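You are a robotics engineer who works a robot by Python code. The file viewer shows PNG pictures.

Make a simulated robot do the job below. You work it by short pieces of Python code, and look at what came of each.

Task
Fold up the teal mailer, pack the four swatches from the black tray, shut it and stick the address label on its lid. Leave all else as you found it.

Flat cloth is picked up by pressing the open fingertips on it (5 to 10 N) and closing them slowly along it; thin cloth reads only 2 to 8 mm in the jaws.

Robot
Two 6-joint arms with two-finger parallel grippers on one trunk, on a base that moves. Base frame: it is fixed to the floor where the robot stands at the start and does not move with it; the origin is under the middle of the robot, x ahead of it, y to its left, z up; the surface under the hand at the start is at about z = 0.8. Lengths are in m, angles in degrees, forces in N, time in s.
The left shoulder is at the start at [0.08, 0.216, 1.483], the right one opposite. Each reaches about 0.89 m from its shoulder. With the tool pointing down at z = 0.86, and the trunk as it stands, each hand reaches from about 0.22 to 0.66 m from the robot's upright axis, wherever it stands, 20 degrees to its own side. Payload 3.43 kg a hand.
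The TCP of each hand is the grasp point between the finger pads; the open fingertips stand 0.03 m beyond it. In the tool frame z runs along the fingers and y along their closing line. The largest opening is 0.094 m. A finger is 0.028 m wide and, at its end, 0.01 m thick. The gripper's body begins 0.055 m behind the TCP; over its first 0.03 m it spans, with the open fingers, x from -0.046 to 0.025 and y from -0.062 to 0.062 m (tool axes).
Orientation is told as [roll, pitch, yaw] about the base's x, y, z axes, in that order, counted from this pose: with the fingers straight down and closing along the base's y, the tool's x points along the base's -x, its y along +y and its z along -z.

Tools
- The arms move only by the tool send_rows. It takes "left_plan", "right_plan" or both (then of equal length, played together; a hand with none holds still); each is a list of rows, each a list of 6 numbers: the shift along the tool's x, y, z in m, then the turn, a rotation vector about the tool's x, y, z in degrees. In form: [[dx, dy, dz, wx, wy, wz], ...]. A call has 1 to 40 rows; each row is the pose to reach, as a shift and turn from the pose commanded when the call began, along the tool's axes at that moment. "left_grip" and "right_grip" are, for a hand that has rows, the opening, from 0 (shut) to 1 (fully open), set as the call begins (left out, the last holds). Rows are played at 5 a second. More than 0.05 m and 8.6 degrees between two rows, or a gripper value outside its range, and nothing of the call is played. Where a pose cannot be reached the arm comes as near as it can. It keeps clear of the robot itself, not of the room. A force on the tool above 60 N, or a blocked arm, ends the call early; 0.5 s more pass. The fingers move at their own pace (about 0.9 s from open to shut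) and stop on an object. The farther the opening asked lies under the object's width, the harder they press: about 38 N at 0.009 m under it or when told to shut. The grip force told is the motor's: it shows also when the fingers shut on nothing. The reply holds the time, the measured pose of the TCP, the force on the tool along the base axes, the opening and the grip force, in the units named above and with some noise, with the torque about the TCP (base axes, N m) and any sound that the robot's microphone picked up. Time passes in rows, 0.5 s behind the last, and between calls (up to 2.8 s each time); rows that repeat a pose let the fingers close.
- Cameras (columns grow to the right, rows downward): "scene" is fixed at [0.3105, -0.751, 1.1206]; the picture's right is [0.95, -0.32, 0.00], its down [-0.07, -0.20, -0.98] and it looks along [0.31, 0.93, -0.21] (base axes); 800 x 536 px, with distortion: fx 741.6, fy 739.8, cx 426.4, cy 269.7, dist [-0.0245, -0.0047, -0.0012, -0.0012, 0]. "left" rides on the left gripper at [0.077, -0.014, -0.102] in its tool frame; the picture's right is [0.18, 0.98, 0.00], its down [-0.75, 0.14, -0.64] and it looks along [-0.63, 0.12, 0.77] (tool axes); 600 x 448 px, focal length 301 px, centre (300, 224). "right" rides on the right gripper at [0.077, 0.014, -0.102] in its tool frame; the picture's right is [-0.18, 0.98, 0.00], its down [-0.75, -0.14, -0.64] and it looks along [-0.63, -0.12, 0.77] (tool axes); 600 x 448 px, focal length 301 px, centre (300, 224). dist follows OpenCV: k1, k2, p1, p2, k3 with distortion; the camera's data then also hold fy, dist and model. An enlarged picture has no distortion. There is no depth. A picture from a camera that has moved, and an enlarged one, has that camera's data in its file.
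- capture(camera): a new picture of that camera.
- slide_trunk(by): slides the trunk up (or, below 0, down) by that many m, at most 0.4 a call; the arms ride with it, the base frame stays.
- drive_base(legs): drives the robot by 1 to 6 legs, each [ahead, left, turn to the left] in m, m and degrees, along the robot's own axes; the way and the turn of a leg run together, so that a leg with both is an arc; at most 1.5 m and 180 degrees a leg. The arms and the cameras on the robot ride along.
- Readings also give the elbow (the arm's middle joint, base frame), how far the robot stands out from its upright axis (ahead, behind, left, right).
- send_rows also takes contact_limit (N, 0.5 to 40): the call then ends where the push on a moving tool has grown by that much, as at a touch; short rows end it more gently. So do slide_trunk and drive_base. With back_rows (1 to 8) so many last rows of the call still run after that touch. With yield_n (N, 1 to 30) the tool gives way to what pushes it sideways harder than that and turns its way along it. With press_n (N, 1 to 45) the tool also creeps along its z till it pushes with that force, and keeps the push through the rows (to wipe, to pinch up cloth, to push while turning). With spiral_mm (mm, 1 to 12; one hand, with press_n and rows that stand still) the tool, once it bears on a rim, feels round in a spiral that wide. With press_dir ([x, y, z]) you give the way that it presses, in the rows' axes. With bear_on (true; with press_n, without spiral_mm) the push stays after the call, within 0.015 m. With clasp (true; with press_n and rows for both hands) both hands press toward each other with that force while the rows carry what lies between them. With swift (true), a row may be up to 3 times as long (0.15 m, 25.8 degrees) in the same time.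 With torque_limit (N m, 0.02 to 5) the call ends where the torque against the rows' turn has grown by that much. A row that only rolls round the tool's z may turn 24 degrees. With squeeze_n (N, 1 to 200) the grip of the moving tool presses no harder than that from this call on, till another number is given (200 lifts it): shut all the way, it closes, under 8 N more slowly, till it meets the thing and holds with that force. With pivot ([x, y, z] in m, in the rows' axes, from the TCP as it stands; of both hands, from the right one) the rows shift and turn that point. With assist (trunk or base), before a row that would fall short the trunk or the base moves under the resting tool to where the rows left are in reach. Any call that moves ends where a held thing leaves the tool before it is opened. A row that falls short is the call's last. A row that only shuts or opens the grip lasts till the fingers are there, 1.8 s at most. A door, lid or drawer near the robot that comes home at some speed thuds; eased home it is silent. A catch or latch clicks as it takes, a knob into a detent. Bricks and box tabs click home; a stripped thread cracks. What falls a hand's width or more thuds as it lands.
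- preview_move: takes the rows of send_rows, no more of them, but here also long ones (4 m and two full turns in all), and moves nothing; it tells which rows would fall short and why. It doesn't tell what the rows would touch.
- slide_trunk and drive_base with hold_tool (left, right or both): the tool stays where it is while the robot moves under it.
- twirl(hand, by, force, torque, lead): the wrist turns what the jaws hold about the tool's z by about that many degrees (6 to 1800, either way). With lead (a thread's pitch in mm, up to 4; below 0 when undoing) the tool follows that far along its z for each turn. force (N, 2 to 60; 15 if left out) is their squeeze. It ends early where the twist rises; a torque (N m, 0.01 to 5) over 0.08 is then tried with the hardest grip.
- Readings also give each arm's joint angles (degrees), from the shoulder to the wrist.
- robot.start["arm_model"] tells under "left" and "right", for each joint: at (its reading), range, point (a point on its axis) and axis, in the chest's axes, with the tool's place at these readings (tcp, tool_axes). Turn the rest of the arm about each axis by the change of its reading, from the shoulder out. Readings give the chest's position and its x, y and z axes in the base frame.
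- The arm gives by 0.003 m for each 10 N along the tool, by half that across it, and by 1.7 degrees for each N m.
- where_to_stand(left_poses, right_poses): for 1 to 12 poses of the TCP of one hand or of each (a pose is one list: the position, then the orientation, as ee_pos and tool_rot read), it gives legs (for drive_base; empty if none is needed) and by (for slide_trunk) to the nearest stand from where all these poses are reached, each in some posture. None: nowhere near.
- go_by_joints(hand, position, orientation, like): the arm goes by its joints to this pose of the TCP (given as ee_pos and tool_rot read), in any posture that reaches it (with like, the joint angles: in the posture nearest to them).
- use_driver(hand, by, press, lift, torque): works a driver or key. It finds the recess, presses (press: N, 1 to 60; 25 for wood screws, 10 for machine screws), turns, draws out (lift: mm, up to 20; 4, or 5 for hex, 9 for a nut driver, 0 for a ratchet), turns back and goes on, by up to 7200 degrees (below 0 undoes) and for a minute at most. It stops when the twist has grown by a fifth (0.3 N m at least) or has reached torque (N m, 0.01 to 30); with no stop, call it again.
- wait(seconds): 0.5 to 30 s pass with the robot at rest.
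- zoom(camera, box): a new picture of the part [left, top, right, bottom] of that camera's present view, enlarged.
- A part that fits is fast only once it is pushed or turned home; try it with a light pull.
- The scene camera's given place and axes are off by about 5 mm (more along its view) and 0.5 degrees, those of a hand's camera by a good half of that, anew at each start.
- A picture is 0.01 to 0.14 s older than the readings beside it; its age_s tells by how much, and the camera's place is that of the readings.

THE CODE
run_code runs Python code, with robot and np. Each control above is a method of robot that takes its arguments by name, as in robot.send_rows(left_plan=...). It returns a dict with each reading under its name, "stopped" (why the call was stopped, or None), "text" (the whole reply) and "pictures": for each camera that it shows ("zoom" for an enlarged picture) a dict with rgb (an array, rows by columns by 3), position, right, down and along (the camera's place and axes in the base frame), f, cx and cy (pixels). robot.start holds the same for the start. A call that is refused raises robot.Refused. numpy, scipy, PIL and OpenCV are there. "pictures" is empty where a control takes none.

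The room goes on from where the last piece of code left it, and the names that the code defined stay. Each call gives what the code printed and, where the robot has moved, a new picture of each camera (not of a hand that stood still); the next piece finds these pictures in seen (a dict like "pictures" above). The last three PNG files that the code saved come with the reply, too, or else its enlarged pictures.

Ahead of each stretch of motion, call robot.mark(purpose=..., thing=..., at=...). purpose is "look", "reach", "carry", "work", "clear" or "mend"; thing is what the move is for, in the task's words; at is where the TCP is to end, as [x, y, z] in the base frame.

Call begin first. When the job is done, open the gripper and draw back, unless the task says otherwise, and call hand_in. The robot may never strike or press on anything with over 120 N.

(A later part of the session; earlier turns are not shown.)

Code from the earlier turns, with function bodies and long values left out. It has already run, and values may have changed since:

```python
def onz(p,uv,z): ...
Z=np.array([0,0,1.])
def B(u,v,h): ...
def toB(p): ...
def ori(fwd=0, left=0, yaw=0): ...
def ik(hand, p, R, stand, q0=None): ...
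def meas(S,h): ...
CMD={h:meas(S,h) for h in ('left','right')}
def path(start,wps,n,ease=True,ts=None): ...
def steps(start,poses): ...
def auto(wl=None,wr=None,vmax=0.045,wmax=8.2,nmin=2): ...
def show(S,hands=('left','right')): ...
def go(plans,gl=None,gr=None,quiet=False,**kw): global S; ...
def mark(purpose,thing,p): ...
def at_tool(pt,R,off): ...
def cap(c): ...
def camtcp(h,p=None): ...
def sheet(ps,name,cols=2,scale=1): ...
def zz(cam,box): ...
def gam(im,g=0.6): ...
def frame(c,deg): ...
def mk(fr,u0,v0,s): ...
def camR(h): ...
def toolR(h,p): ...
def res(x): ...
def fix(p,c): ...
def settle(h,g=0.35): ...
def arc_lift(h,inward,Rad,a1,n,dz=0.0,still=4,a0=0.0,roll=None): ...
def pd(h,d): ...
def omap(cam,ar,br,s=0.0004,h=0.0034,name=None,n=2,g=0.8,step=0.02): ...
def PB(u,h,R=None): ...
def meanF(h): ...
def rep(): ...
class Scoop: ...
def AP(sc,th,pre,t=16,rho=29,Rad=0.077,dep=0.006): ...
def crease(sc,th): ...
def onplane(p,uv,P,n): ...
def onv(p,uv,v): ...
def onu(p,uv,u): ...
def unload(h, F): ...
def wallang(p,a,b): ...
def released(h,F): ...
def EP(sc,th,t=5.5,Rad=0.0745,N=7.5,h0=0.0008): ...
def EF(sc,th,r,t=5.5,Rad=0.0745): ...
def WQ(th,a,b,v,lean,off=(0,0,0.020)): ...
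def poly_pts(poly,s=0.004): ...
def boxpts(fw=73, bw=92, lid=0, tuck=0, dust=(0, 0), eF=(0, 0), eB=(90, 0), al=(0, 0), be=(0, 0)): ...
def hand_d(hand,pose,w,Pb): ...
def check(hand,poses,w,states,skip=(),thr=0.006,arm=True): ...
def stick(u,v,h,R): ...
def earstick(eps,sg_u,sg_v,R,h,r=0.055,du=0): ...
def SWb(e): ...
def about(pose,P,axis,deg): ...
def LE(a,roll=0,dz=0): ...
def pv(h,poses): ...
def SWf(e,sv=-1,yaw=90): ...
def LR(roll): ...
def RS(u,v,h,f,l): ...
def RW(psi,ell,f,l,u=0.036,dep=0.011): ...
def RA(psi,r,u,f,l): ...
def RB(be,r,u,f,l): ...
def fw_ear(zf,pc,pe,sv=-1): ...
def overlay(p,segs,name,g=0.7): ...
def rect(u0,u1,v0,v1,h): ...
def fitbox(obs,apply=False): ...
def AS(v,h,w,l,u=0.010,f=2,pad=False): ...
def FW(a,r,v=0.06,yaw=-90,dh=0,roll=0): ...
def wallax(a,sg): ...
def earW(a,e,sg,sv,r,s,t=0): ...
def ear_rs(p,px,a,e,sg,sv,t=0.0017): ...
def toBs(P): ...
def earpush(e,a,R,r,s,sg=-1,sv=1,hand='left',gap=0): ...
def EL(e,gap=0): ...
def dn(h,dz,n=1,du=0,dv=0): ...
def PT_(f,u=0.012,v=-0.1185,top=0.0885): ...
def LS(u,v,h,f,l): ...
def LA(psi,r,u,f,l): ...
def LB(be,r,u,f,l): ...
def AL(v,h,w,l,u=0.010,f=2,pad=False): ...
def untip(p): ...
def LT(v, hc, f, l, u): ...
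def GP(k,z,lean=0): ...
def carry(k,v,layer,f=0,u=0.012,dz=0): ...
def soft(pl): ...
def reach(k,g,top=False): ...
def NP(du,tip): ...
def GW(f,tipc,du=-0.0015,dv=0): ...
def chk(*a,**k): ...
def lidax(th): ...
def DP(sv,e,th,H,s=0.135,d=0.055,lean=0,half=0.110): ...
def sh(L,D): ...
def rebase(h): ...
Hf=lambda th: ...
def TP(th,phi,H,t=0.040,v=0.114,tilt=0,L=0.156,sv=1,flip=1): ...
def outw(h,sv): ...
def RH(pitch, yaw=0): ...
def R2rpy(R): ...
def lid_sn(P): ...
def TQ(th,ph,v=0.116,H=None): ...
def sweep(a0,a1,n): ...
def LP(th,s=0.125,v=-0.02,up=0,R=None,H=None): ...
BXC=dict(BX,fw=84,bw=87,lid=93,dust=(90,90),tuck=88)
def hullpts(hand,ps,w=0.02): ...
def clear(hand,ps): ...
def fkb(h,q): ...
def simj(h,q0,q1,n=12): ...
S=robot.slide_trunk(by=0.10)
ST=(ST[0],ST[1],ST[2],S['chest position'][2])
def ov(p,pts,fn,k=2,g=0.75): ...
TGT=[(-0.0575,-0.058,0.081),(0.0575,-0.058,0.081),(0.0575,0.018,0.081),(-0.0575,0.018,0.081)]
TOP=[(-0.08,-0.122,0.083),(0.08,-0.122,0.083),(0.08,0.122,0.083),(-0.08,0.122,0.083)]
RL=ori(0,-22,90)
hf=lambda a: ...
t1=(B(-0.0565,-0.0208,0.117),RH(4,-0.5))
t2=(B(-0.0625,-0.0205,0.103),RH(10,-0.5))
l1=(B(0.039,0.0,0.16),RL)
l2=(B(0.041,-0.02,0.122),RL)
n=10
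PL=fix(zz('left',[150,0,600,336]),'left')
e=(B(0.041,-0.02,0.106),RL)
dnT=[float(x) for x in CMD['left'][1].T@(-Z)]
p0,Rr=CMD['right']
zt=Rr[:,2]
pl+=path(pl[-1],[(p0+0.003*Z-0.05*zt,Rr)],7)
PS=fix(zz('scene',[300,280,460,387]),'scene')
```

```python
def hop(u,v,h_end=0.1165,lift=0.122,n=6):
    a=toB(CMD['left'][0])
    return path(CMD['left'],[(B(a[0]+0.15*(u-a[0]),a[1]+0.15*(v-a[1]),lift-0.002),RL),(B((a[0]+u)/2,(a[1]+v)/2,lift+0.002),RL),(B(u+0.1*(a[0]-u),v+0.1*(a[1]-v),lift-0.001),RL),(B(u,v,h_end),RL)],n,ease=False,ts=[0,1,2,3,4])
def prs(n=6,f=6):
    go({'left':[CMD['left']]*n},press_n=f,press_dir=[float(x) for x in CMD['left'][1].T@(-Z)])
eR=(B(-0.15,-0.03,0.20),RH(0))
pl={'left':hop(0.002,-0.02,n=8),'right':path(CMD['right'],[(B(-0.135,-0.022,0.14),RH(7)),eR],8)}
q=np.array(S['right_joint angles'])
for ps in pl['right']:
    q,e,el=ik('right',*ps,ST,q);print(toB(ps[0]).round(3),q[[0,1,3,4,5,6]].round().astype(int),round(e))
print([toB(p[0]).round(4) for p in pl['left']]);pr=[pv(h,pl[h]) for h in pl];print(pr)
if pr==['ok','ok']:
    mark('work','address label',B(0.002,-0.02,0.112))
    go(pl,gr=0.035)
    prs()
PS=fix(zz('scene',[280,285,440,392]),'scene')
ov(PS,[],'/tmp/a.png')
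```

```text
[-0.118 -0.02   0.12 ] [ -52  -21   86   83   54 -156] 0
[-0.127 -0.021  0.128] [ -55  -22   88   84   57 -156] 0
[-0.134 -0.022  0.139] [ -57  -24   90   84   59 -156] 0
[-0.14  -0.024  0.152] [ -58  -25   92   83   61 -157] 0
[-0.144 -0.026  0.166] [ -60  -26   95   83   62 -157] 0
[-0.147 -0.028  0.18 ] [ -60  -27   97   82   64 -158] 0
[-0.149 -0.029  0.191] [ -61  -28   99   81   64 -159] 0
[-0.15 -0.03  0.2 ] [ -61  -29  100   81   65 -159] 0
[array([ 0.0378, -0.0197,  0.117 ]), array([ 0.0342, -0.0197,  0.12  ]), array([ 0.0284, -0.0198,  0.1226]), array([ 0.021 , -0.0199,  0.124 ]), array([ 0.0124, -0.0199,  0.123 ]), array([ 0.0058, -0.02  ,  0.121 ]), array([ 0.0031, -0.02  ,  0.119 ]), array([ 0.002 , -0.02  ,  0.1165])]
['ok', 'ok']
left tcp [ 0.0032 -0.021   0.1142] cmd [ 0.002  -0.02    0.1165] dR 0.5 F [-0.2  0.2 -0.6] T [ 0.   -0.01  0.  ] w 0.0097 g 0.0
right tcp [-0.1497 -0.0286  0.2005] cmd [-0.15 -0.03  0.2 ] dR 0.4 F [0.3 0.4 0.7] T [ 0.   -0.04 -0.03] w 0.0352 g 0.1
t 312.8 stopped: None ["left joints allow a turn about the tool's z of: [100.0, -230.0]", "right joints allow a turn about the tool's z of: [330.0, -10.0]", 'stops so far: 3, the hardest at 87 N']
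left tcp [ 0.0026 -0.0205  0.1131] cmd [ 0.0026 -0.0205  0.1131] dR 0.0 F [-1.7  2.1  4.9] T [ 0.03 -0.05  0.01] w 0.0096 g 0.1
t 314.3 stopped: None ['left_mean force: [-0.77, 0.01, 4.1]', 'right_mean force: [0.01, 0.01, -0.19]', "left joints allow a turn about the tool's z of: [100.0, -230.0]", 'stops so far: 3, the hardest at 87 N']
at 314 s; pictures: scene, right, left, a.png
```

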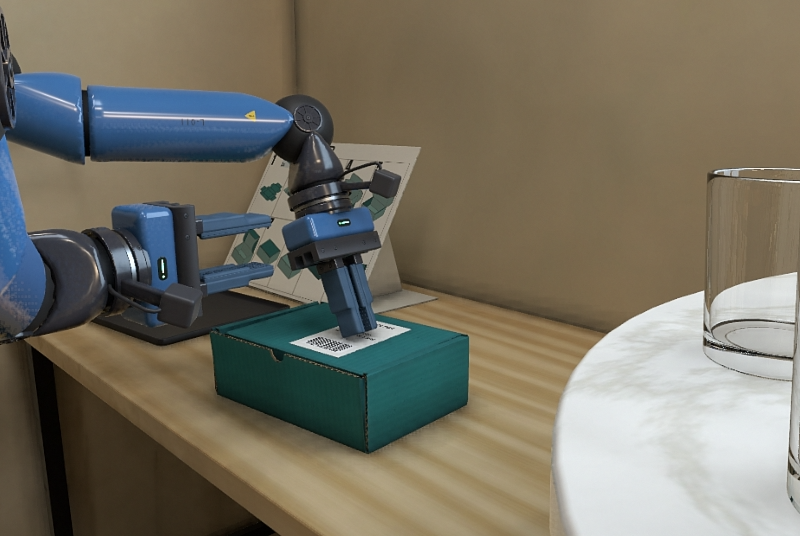

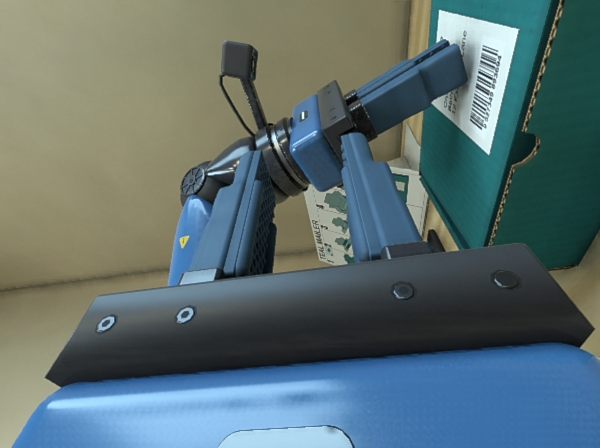

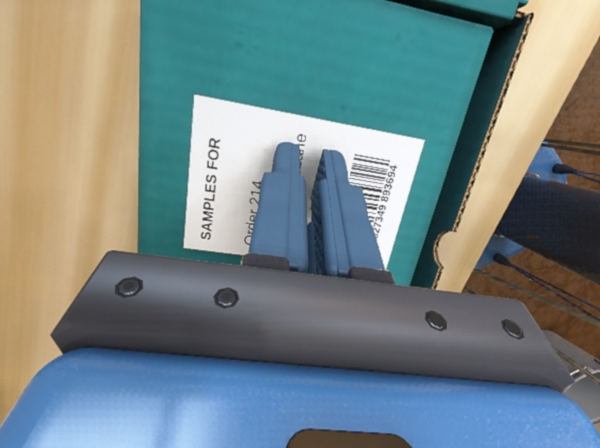

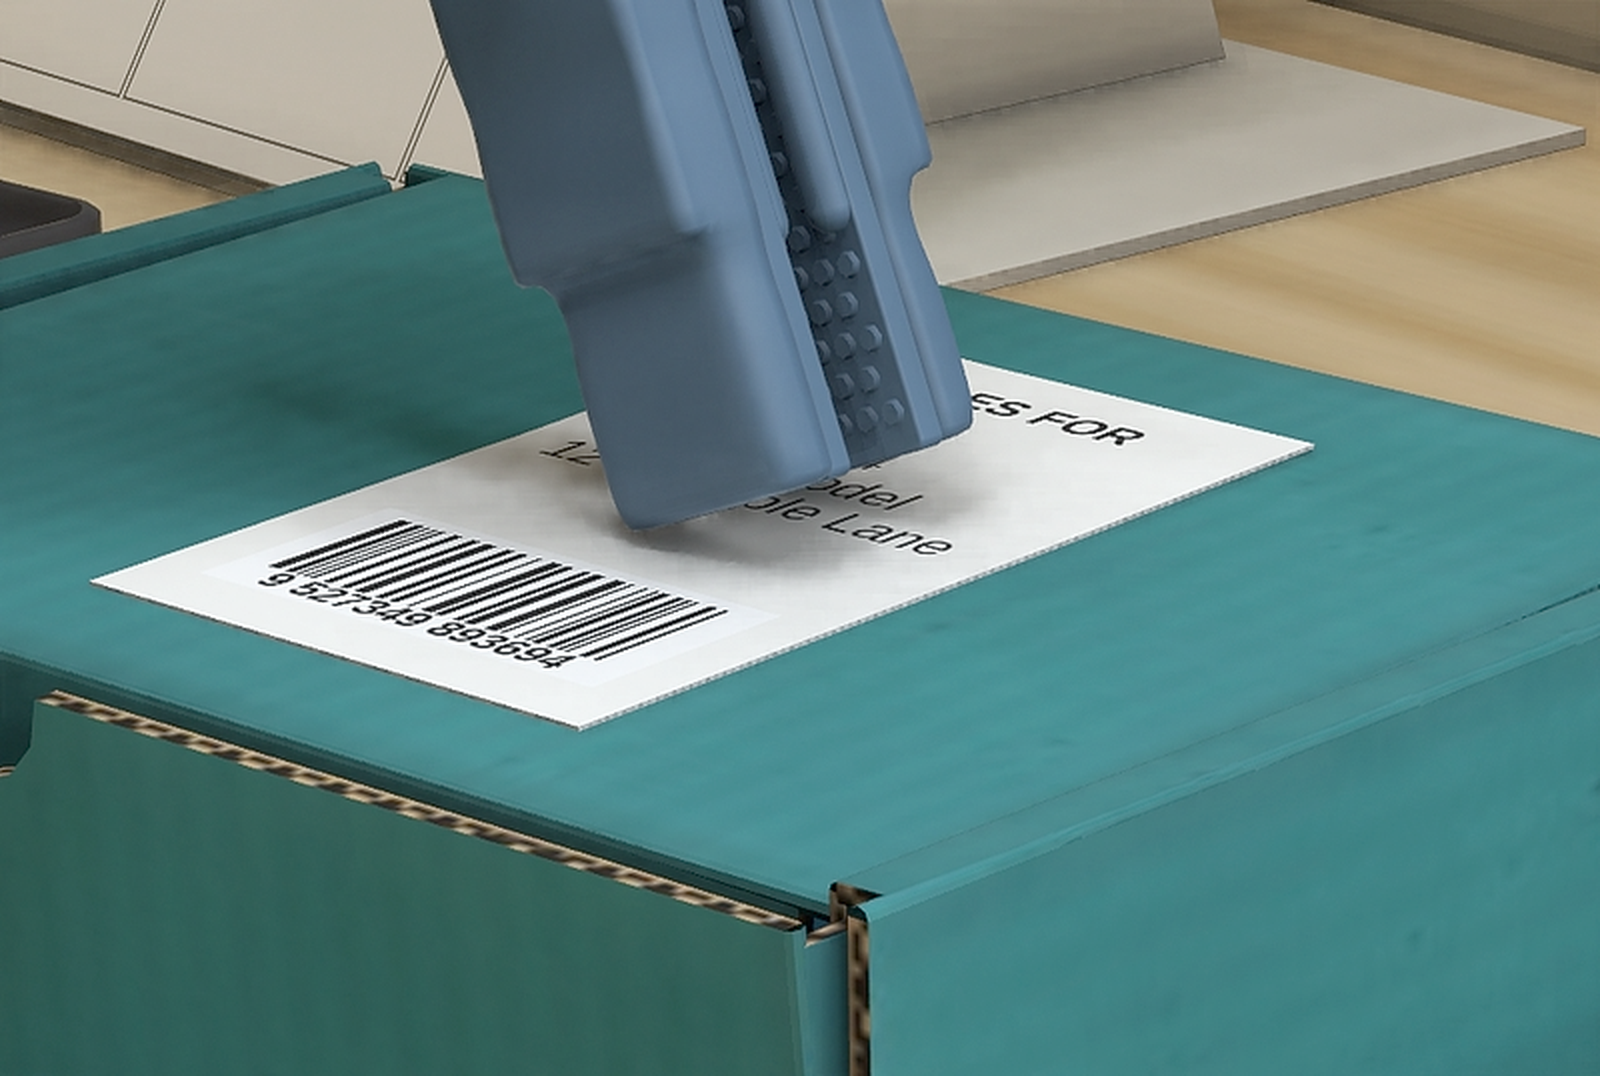

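```python
eR=(B(-0.165,-0.085,0.24),RH(-3))
pl={'left':hop(-0.038,-0.02,h_end=0.117,lift=0.123,n=8),'right':path(CMD['right'],[eR],8)}
q=np.array(S['right_joint angles'])
for ps in pl['right'][-1:]:
    q,e,el=ik('right',*ps,ST,q);print(toB(ps[0]).round(3),q[[0,1,3,4,5,6]].round().astype(int),round(e),clear('right',ps))
ok=chk('right',pl['right'],0.094,BXC,thr=0.02);pr=[pv(h,pl[h]) for h in pl];print(pr)
if pr==['ok','ok'] and ok:
    mark('work','address label',B(-0.038,-0.02,0.111))
    go(pl,gr=0.094)
    prs(8,6)
PS=fix(zz('scene',[200,270,480,458]),'scene')
ov(PS,[],'/tmp/a.png')
```

```text
[-0.165 -0.085  0.24 ] [ -54  -38  110   75   59 -156] 0 (np.float64(0.172), np.float64(0.225), np.float64(-0.381))
['ok', 'ok']
left tcp [-0.0405 -0.02    0.1144] cmd [-0.038 -0.02   0.117] dR 0.3 F [0.9 0.1 0.6] T [0.02 0.02 0.  ] w 0.0097 g 0.0
right tcp [-0.1647 -0.0825  0.2407] cmd [-0.165 -0.085  0.24 ] dR 0.2 F [ 0.5  0.2 -1.1] T [-0.01  0.01  0.05] w 0.0936 g 0.1
t 316.3 stopped: None ["left joints allow a turn about the tool's z of: [100.0, -230.0]", "right joints allow a turn about the tool's z of: [320.0, -10.0]", 'stops so far: 3, the hardest at 87 N']
left tcp [-0.0389 -0.0205  0.1116] cmd [-0.0389 -0.0205  0.1116] dR 0.0 F [-1.8  0.7  6.1] T [0.05 0.08 0.04] w 0.0092 g 0.0
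t 318.1 stopped: None ['left_mean force: [-1.23, -0.11, 4.87]', 'right_mean force: [-0.12, -0.05, -0.13]', "left joints allow a turn about the tool's z of: [100.0, -230.0]", 'stops so far: 3, the hardest at 87 N']
at 318 s; pictures: scene, right, left, a.png
```

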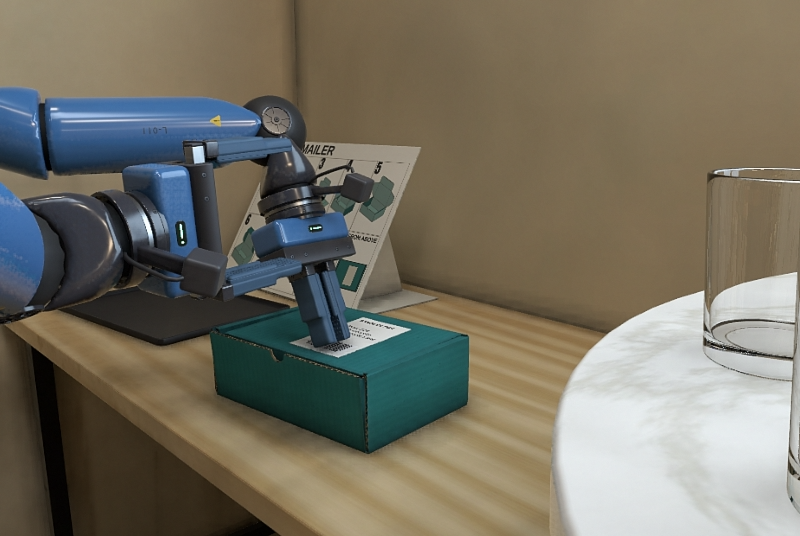

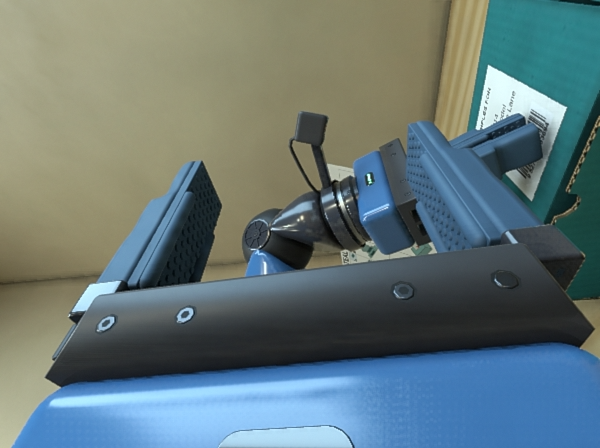

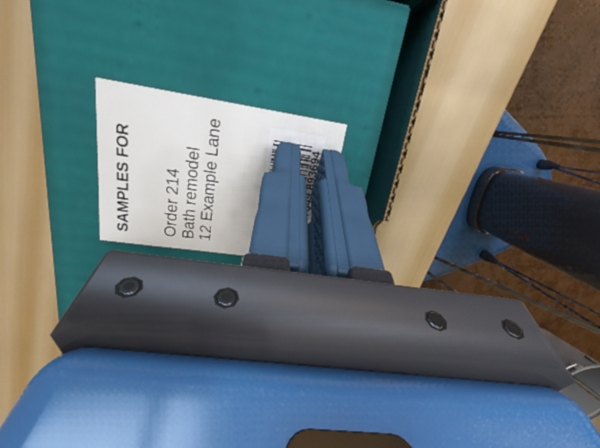

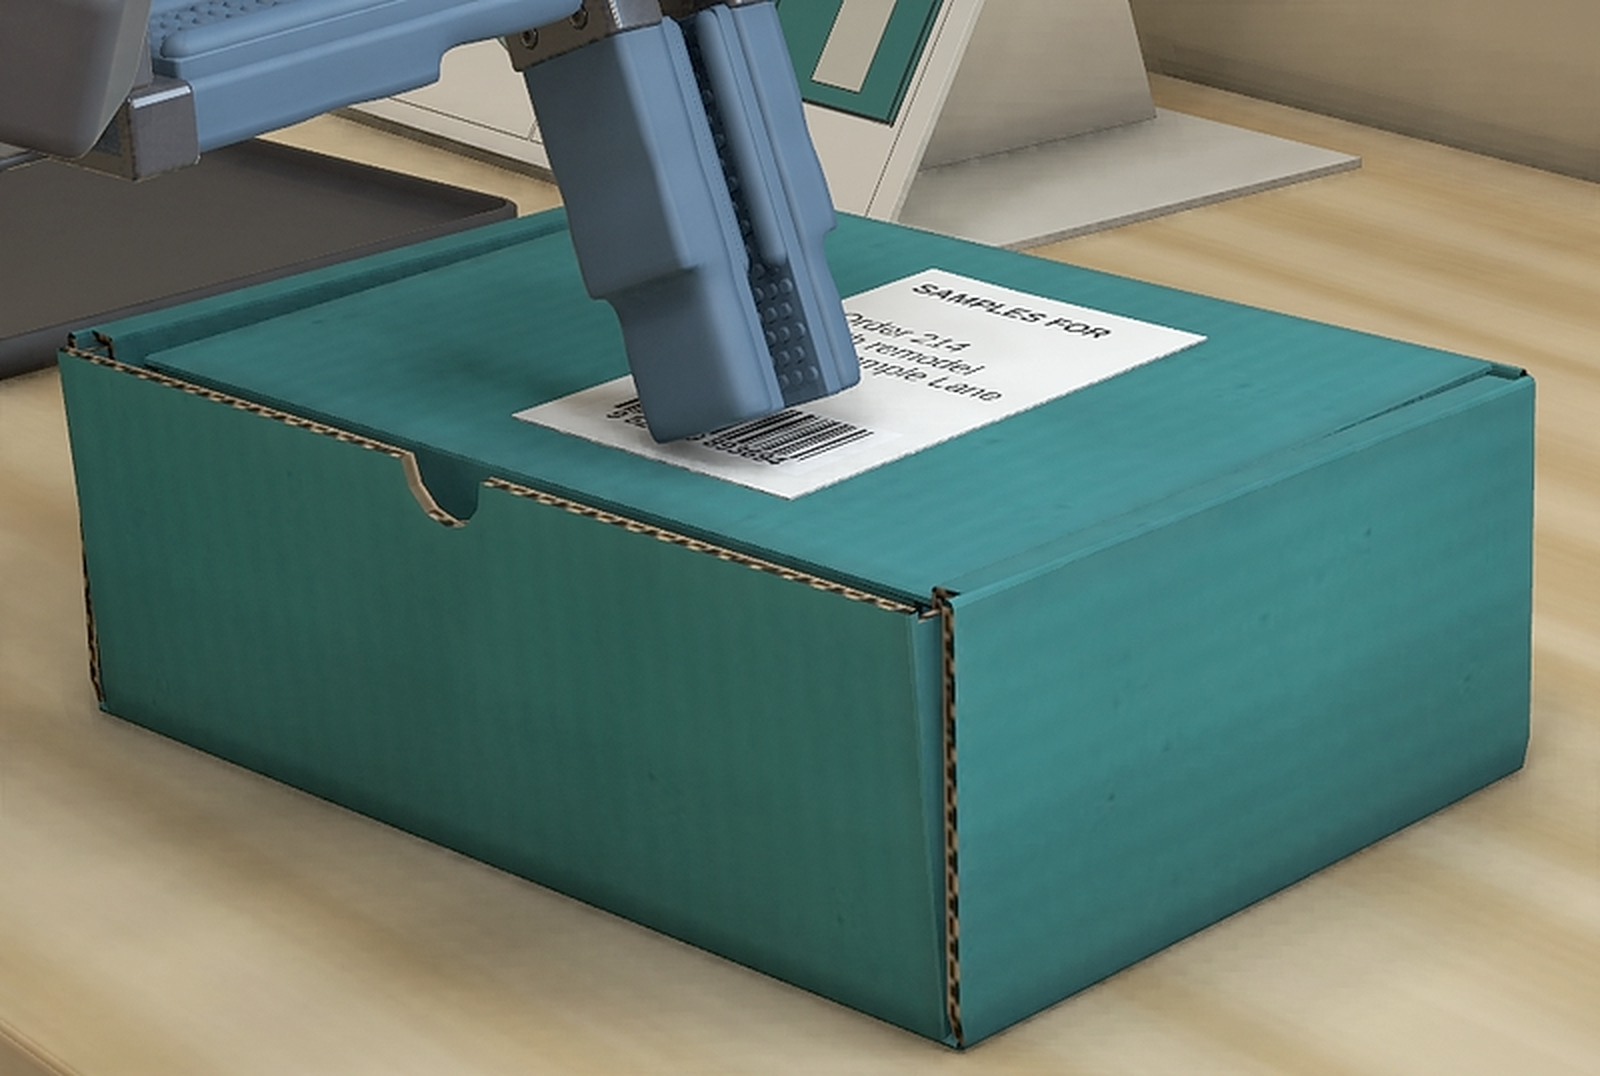

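```python
e=(B(-0.034,-0.012,0.14),RL)
mark('clear','address label',e[0])
go({'left':path(CMD['left'],[(B(-0.0385,-0.02,0.122),RL),e],3,ease=False)})
PS=fix(zz('scene',[280,290,425,387]),'scene');ov(PS,[],'/tmp/a.png')
PS2=fix(zz('scene',[200,270,480,458]),'scene');ov(PS2,[],'/tmp/b.png')
```

```text
left tcp [-0.0339 -0.0104  0.1382] cmd [-0.034 -0.012  0.14 ] dR 0.3 F [0.  0.2 0.3] T [ 0.04 -0.03  0.02] w 0.0096 g 0.0
t 319.1 stopped: None ["left joints allow a turn about the tool's z of: [110.0, -230.0]", 'stops so far: 3, the hardest at 87 N']
at 319 s; pictures: scene, left, a.png, b.png
```

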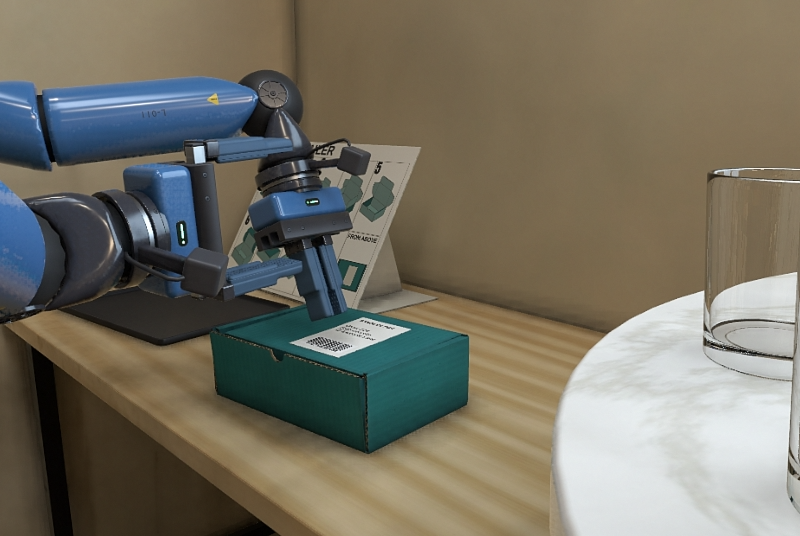

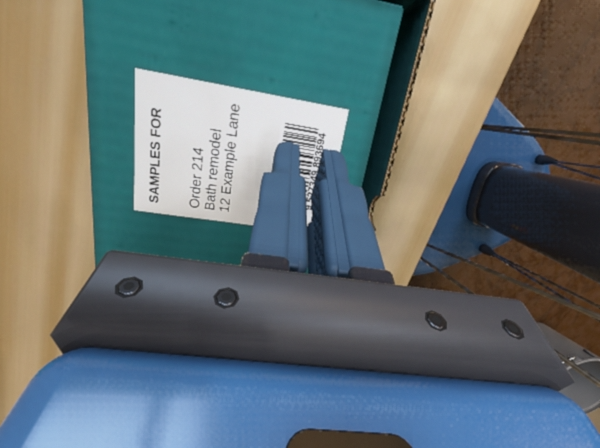

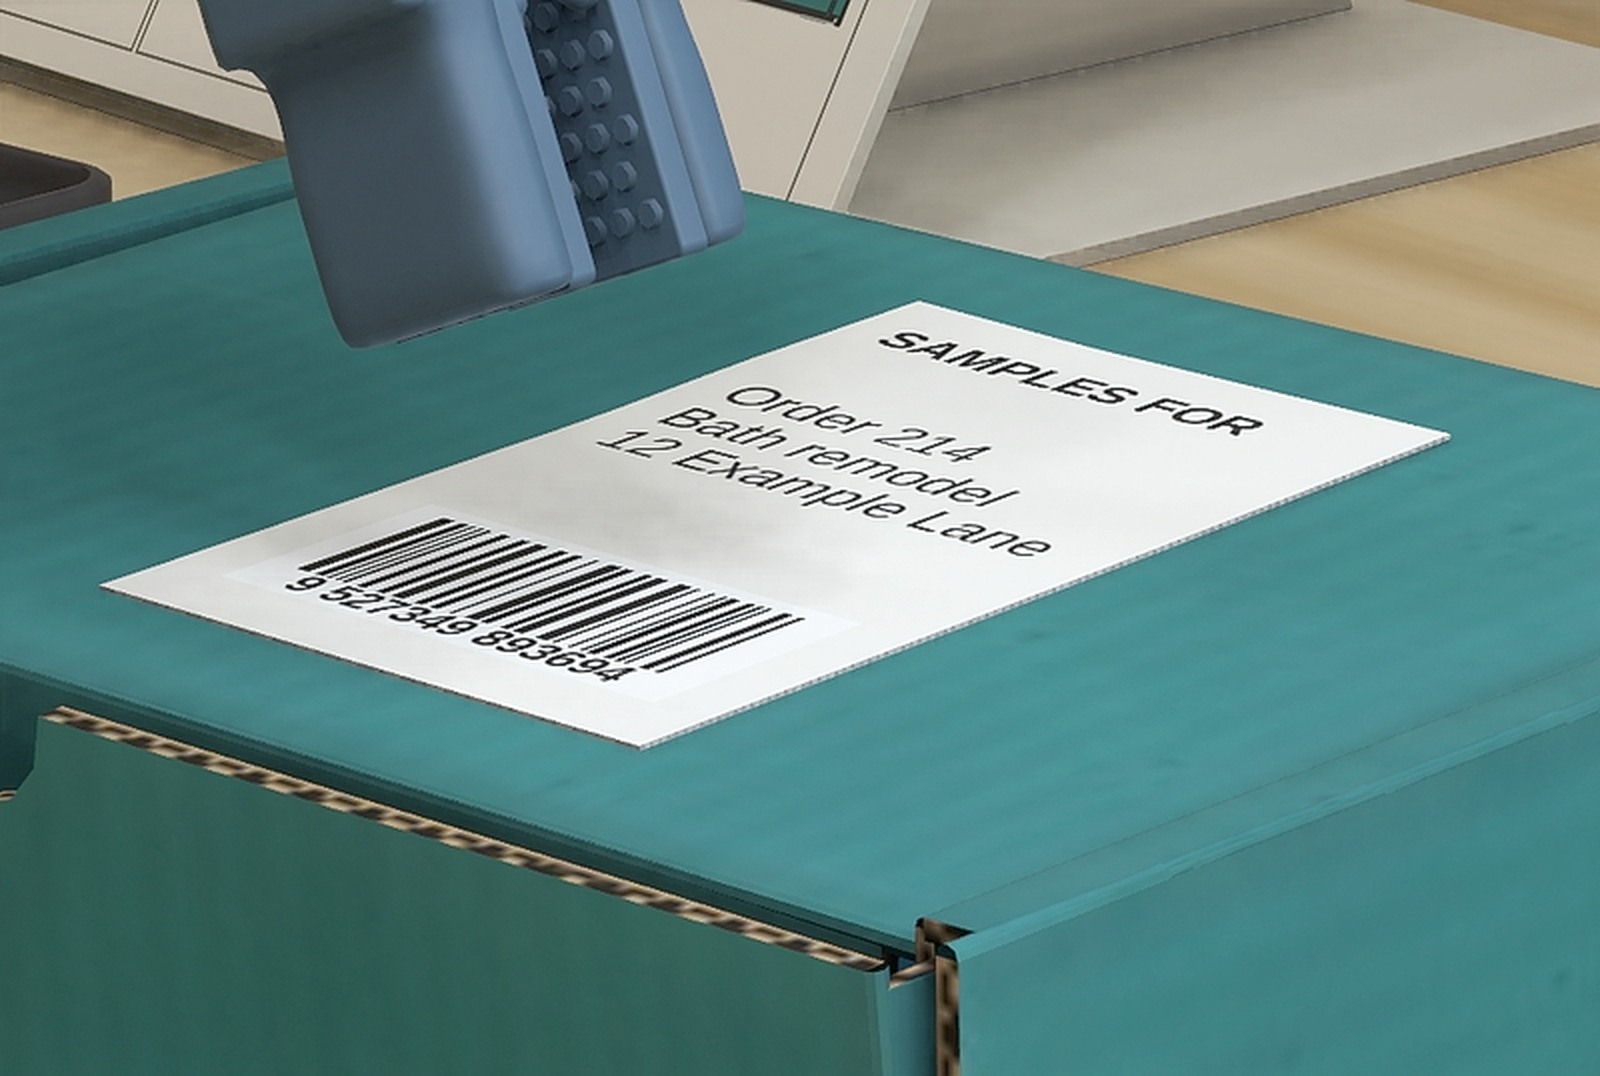

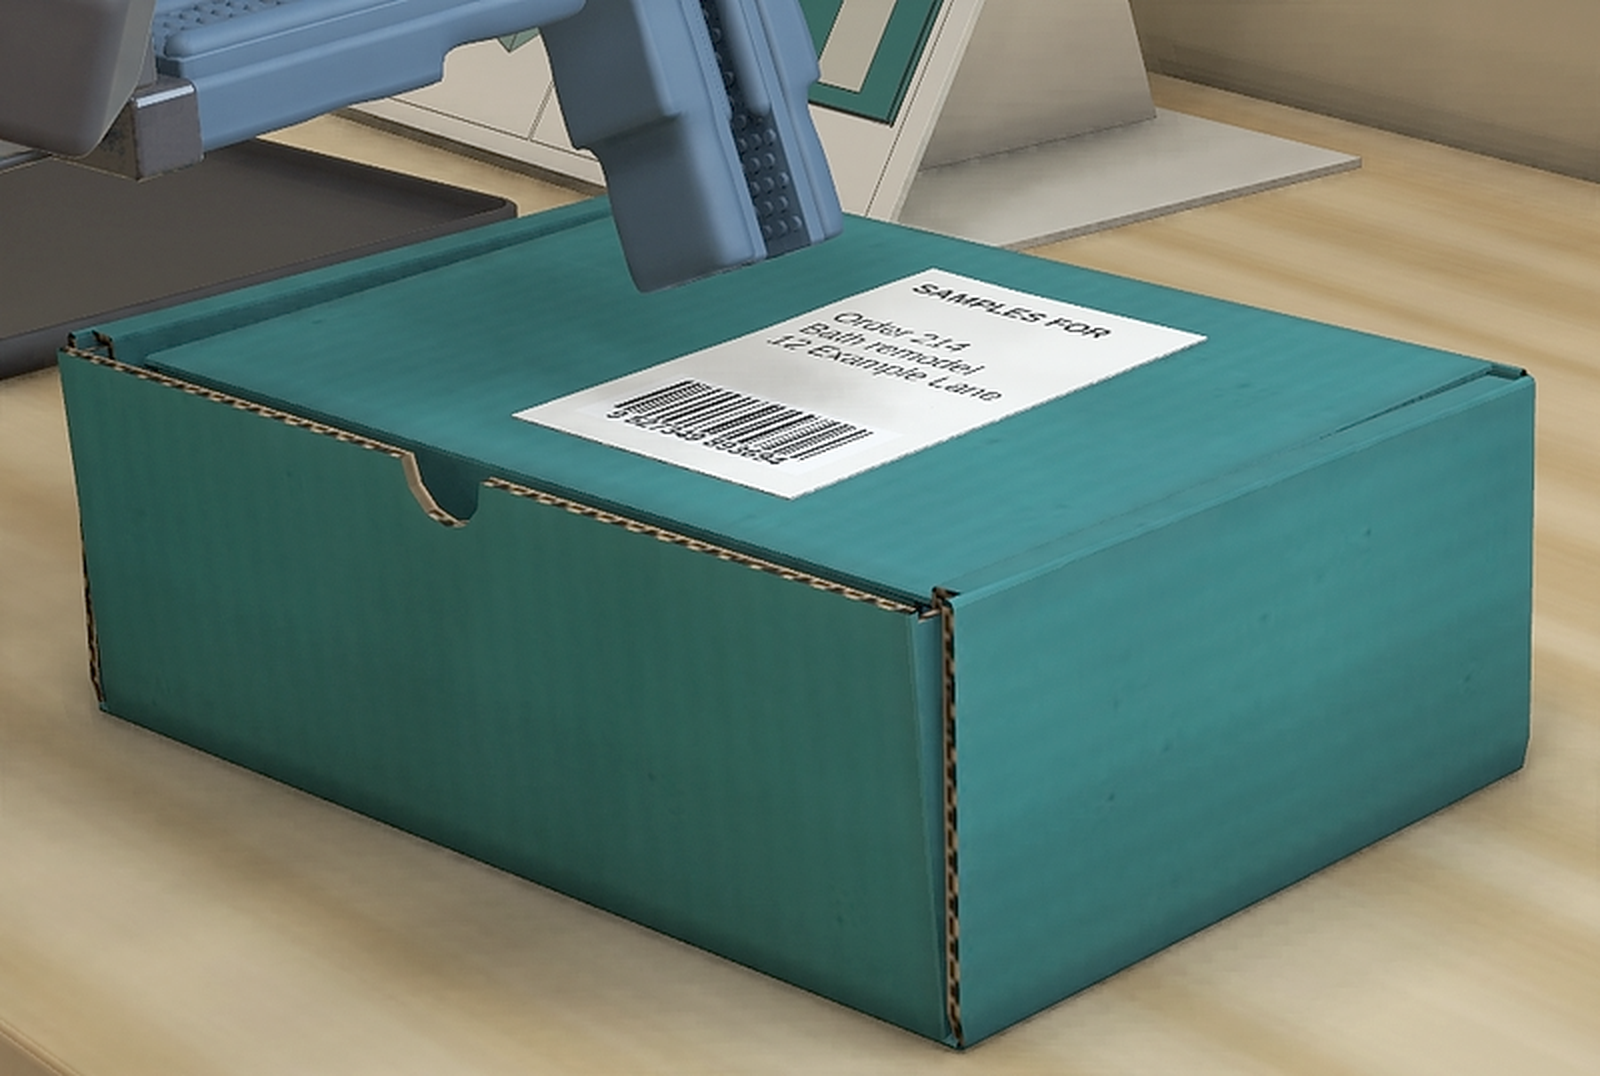

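```python
e=(B(-0.07,0.12,0.25),ori(0,-35,90))
pl=auto(wl=[(B(-0.04,0.02,0.185),ori(0,-25,90)),e],vmax=0.035)
ok=chk('left',pl['left'],0.094,BXC,thr=0.015);pr=pv('left',pl['left']);print(ok,pr,len(pl['left']))
if ok and pr=='ok':
    mark('clear','teal mailer',e[0])
    go(pl,gl=0.094);show(S,['right'])
PS2=fix(zz('scene',[40,230,500,538-2]),'scene');ov(PS2,[],'/tmp/b.png')
P=fix(zz('scene',[280,290,425,387]),'scene')
print([toB(onz(P,(x/2,y/2),z)).round(4) for x,y,z in ((101,585,0.8785),(640,746,0.8785),(1450,435,0.8815),(920,301,0.8815))])
```

```text
True ok 7
left tcp [-0.0694  0.1191  0.2479] cmd [-0.07  0.12  0.25] dR 0.2 F [ 0.1  0.3 -0.5] T [-0.01 -0.03 -0.01] w 0.0933 g 0.0
t 321.0 stopped: None ["left joints allow a turn about the tool's z of: [100.0, -240.0]", 'stops so far: 3, the hardest at 87 N']
right tcp [-0.1644 -0.0827  0.2403] cmd [-0.165 -0.085  0.24 ] dR 0.2 F [-0.4 -0.3  0.4] T [-0.01 -0.   -0.01] w 0.0936 g 0.1
t 321.0 stopped: None ["left joints allow a turn about the tool's z of: [100.0, -240.0]", 'stops so far: 3, the hardest at 87 N']
[array([-0.0562,  0.0168,  0.0785]), array([-0.0564, -0.0586,  0.0785]), array([ 0.0579, -0.0577,  0.0815]), array([0.0597, 0.0193, 0.0815])]
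at 321 s; pictures: scene, left, b.png
```

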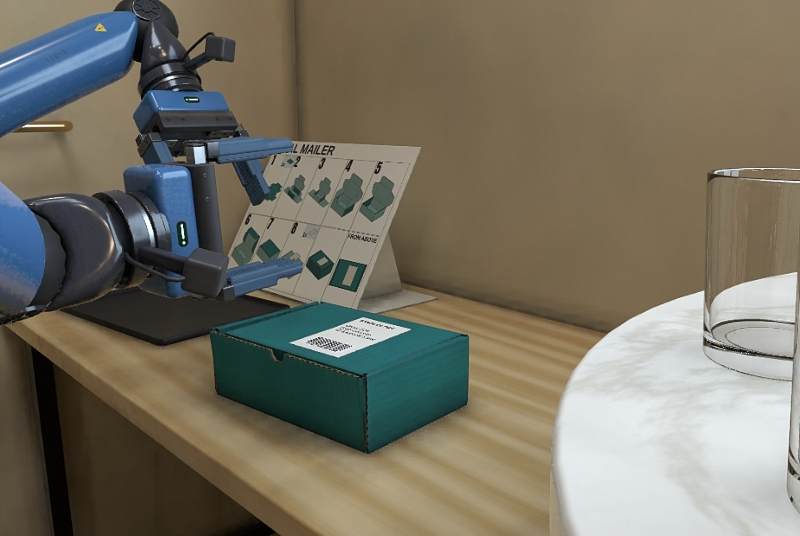

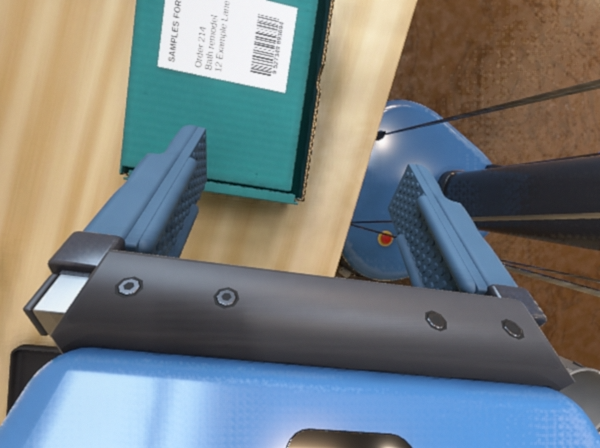

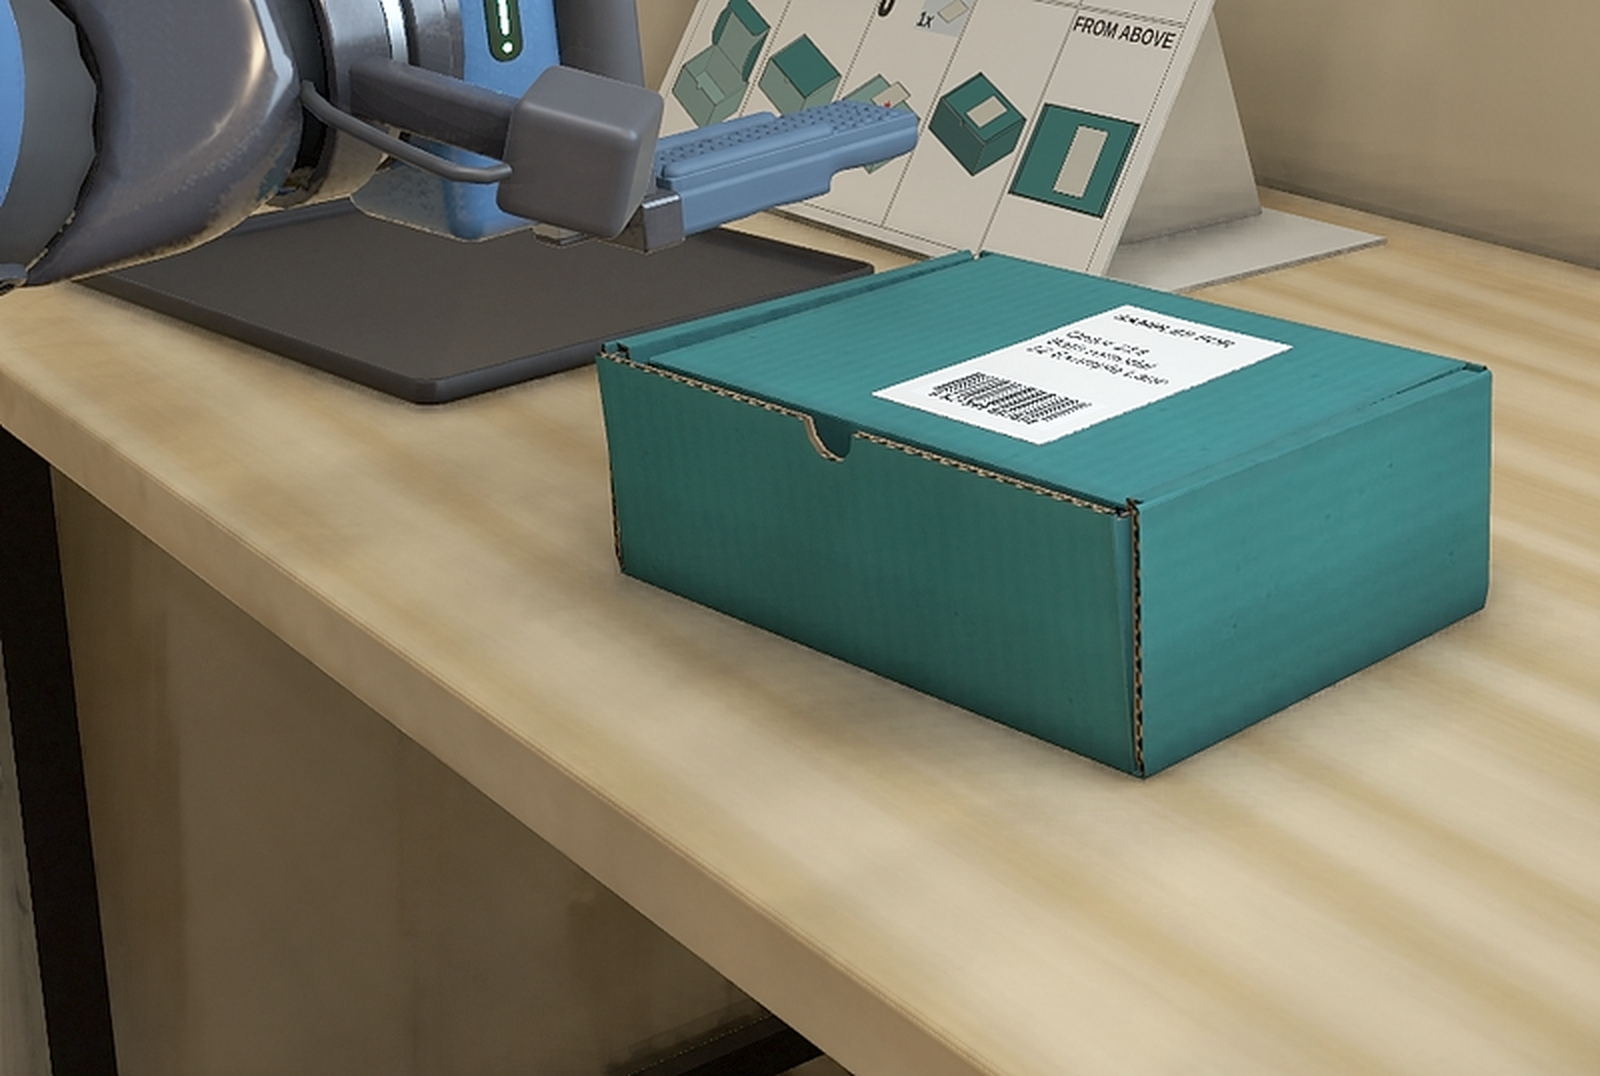

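Request:
hand_in()

```text
Handed in.
```

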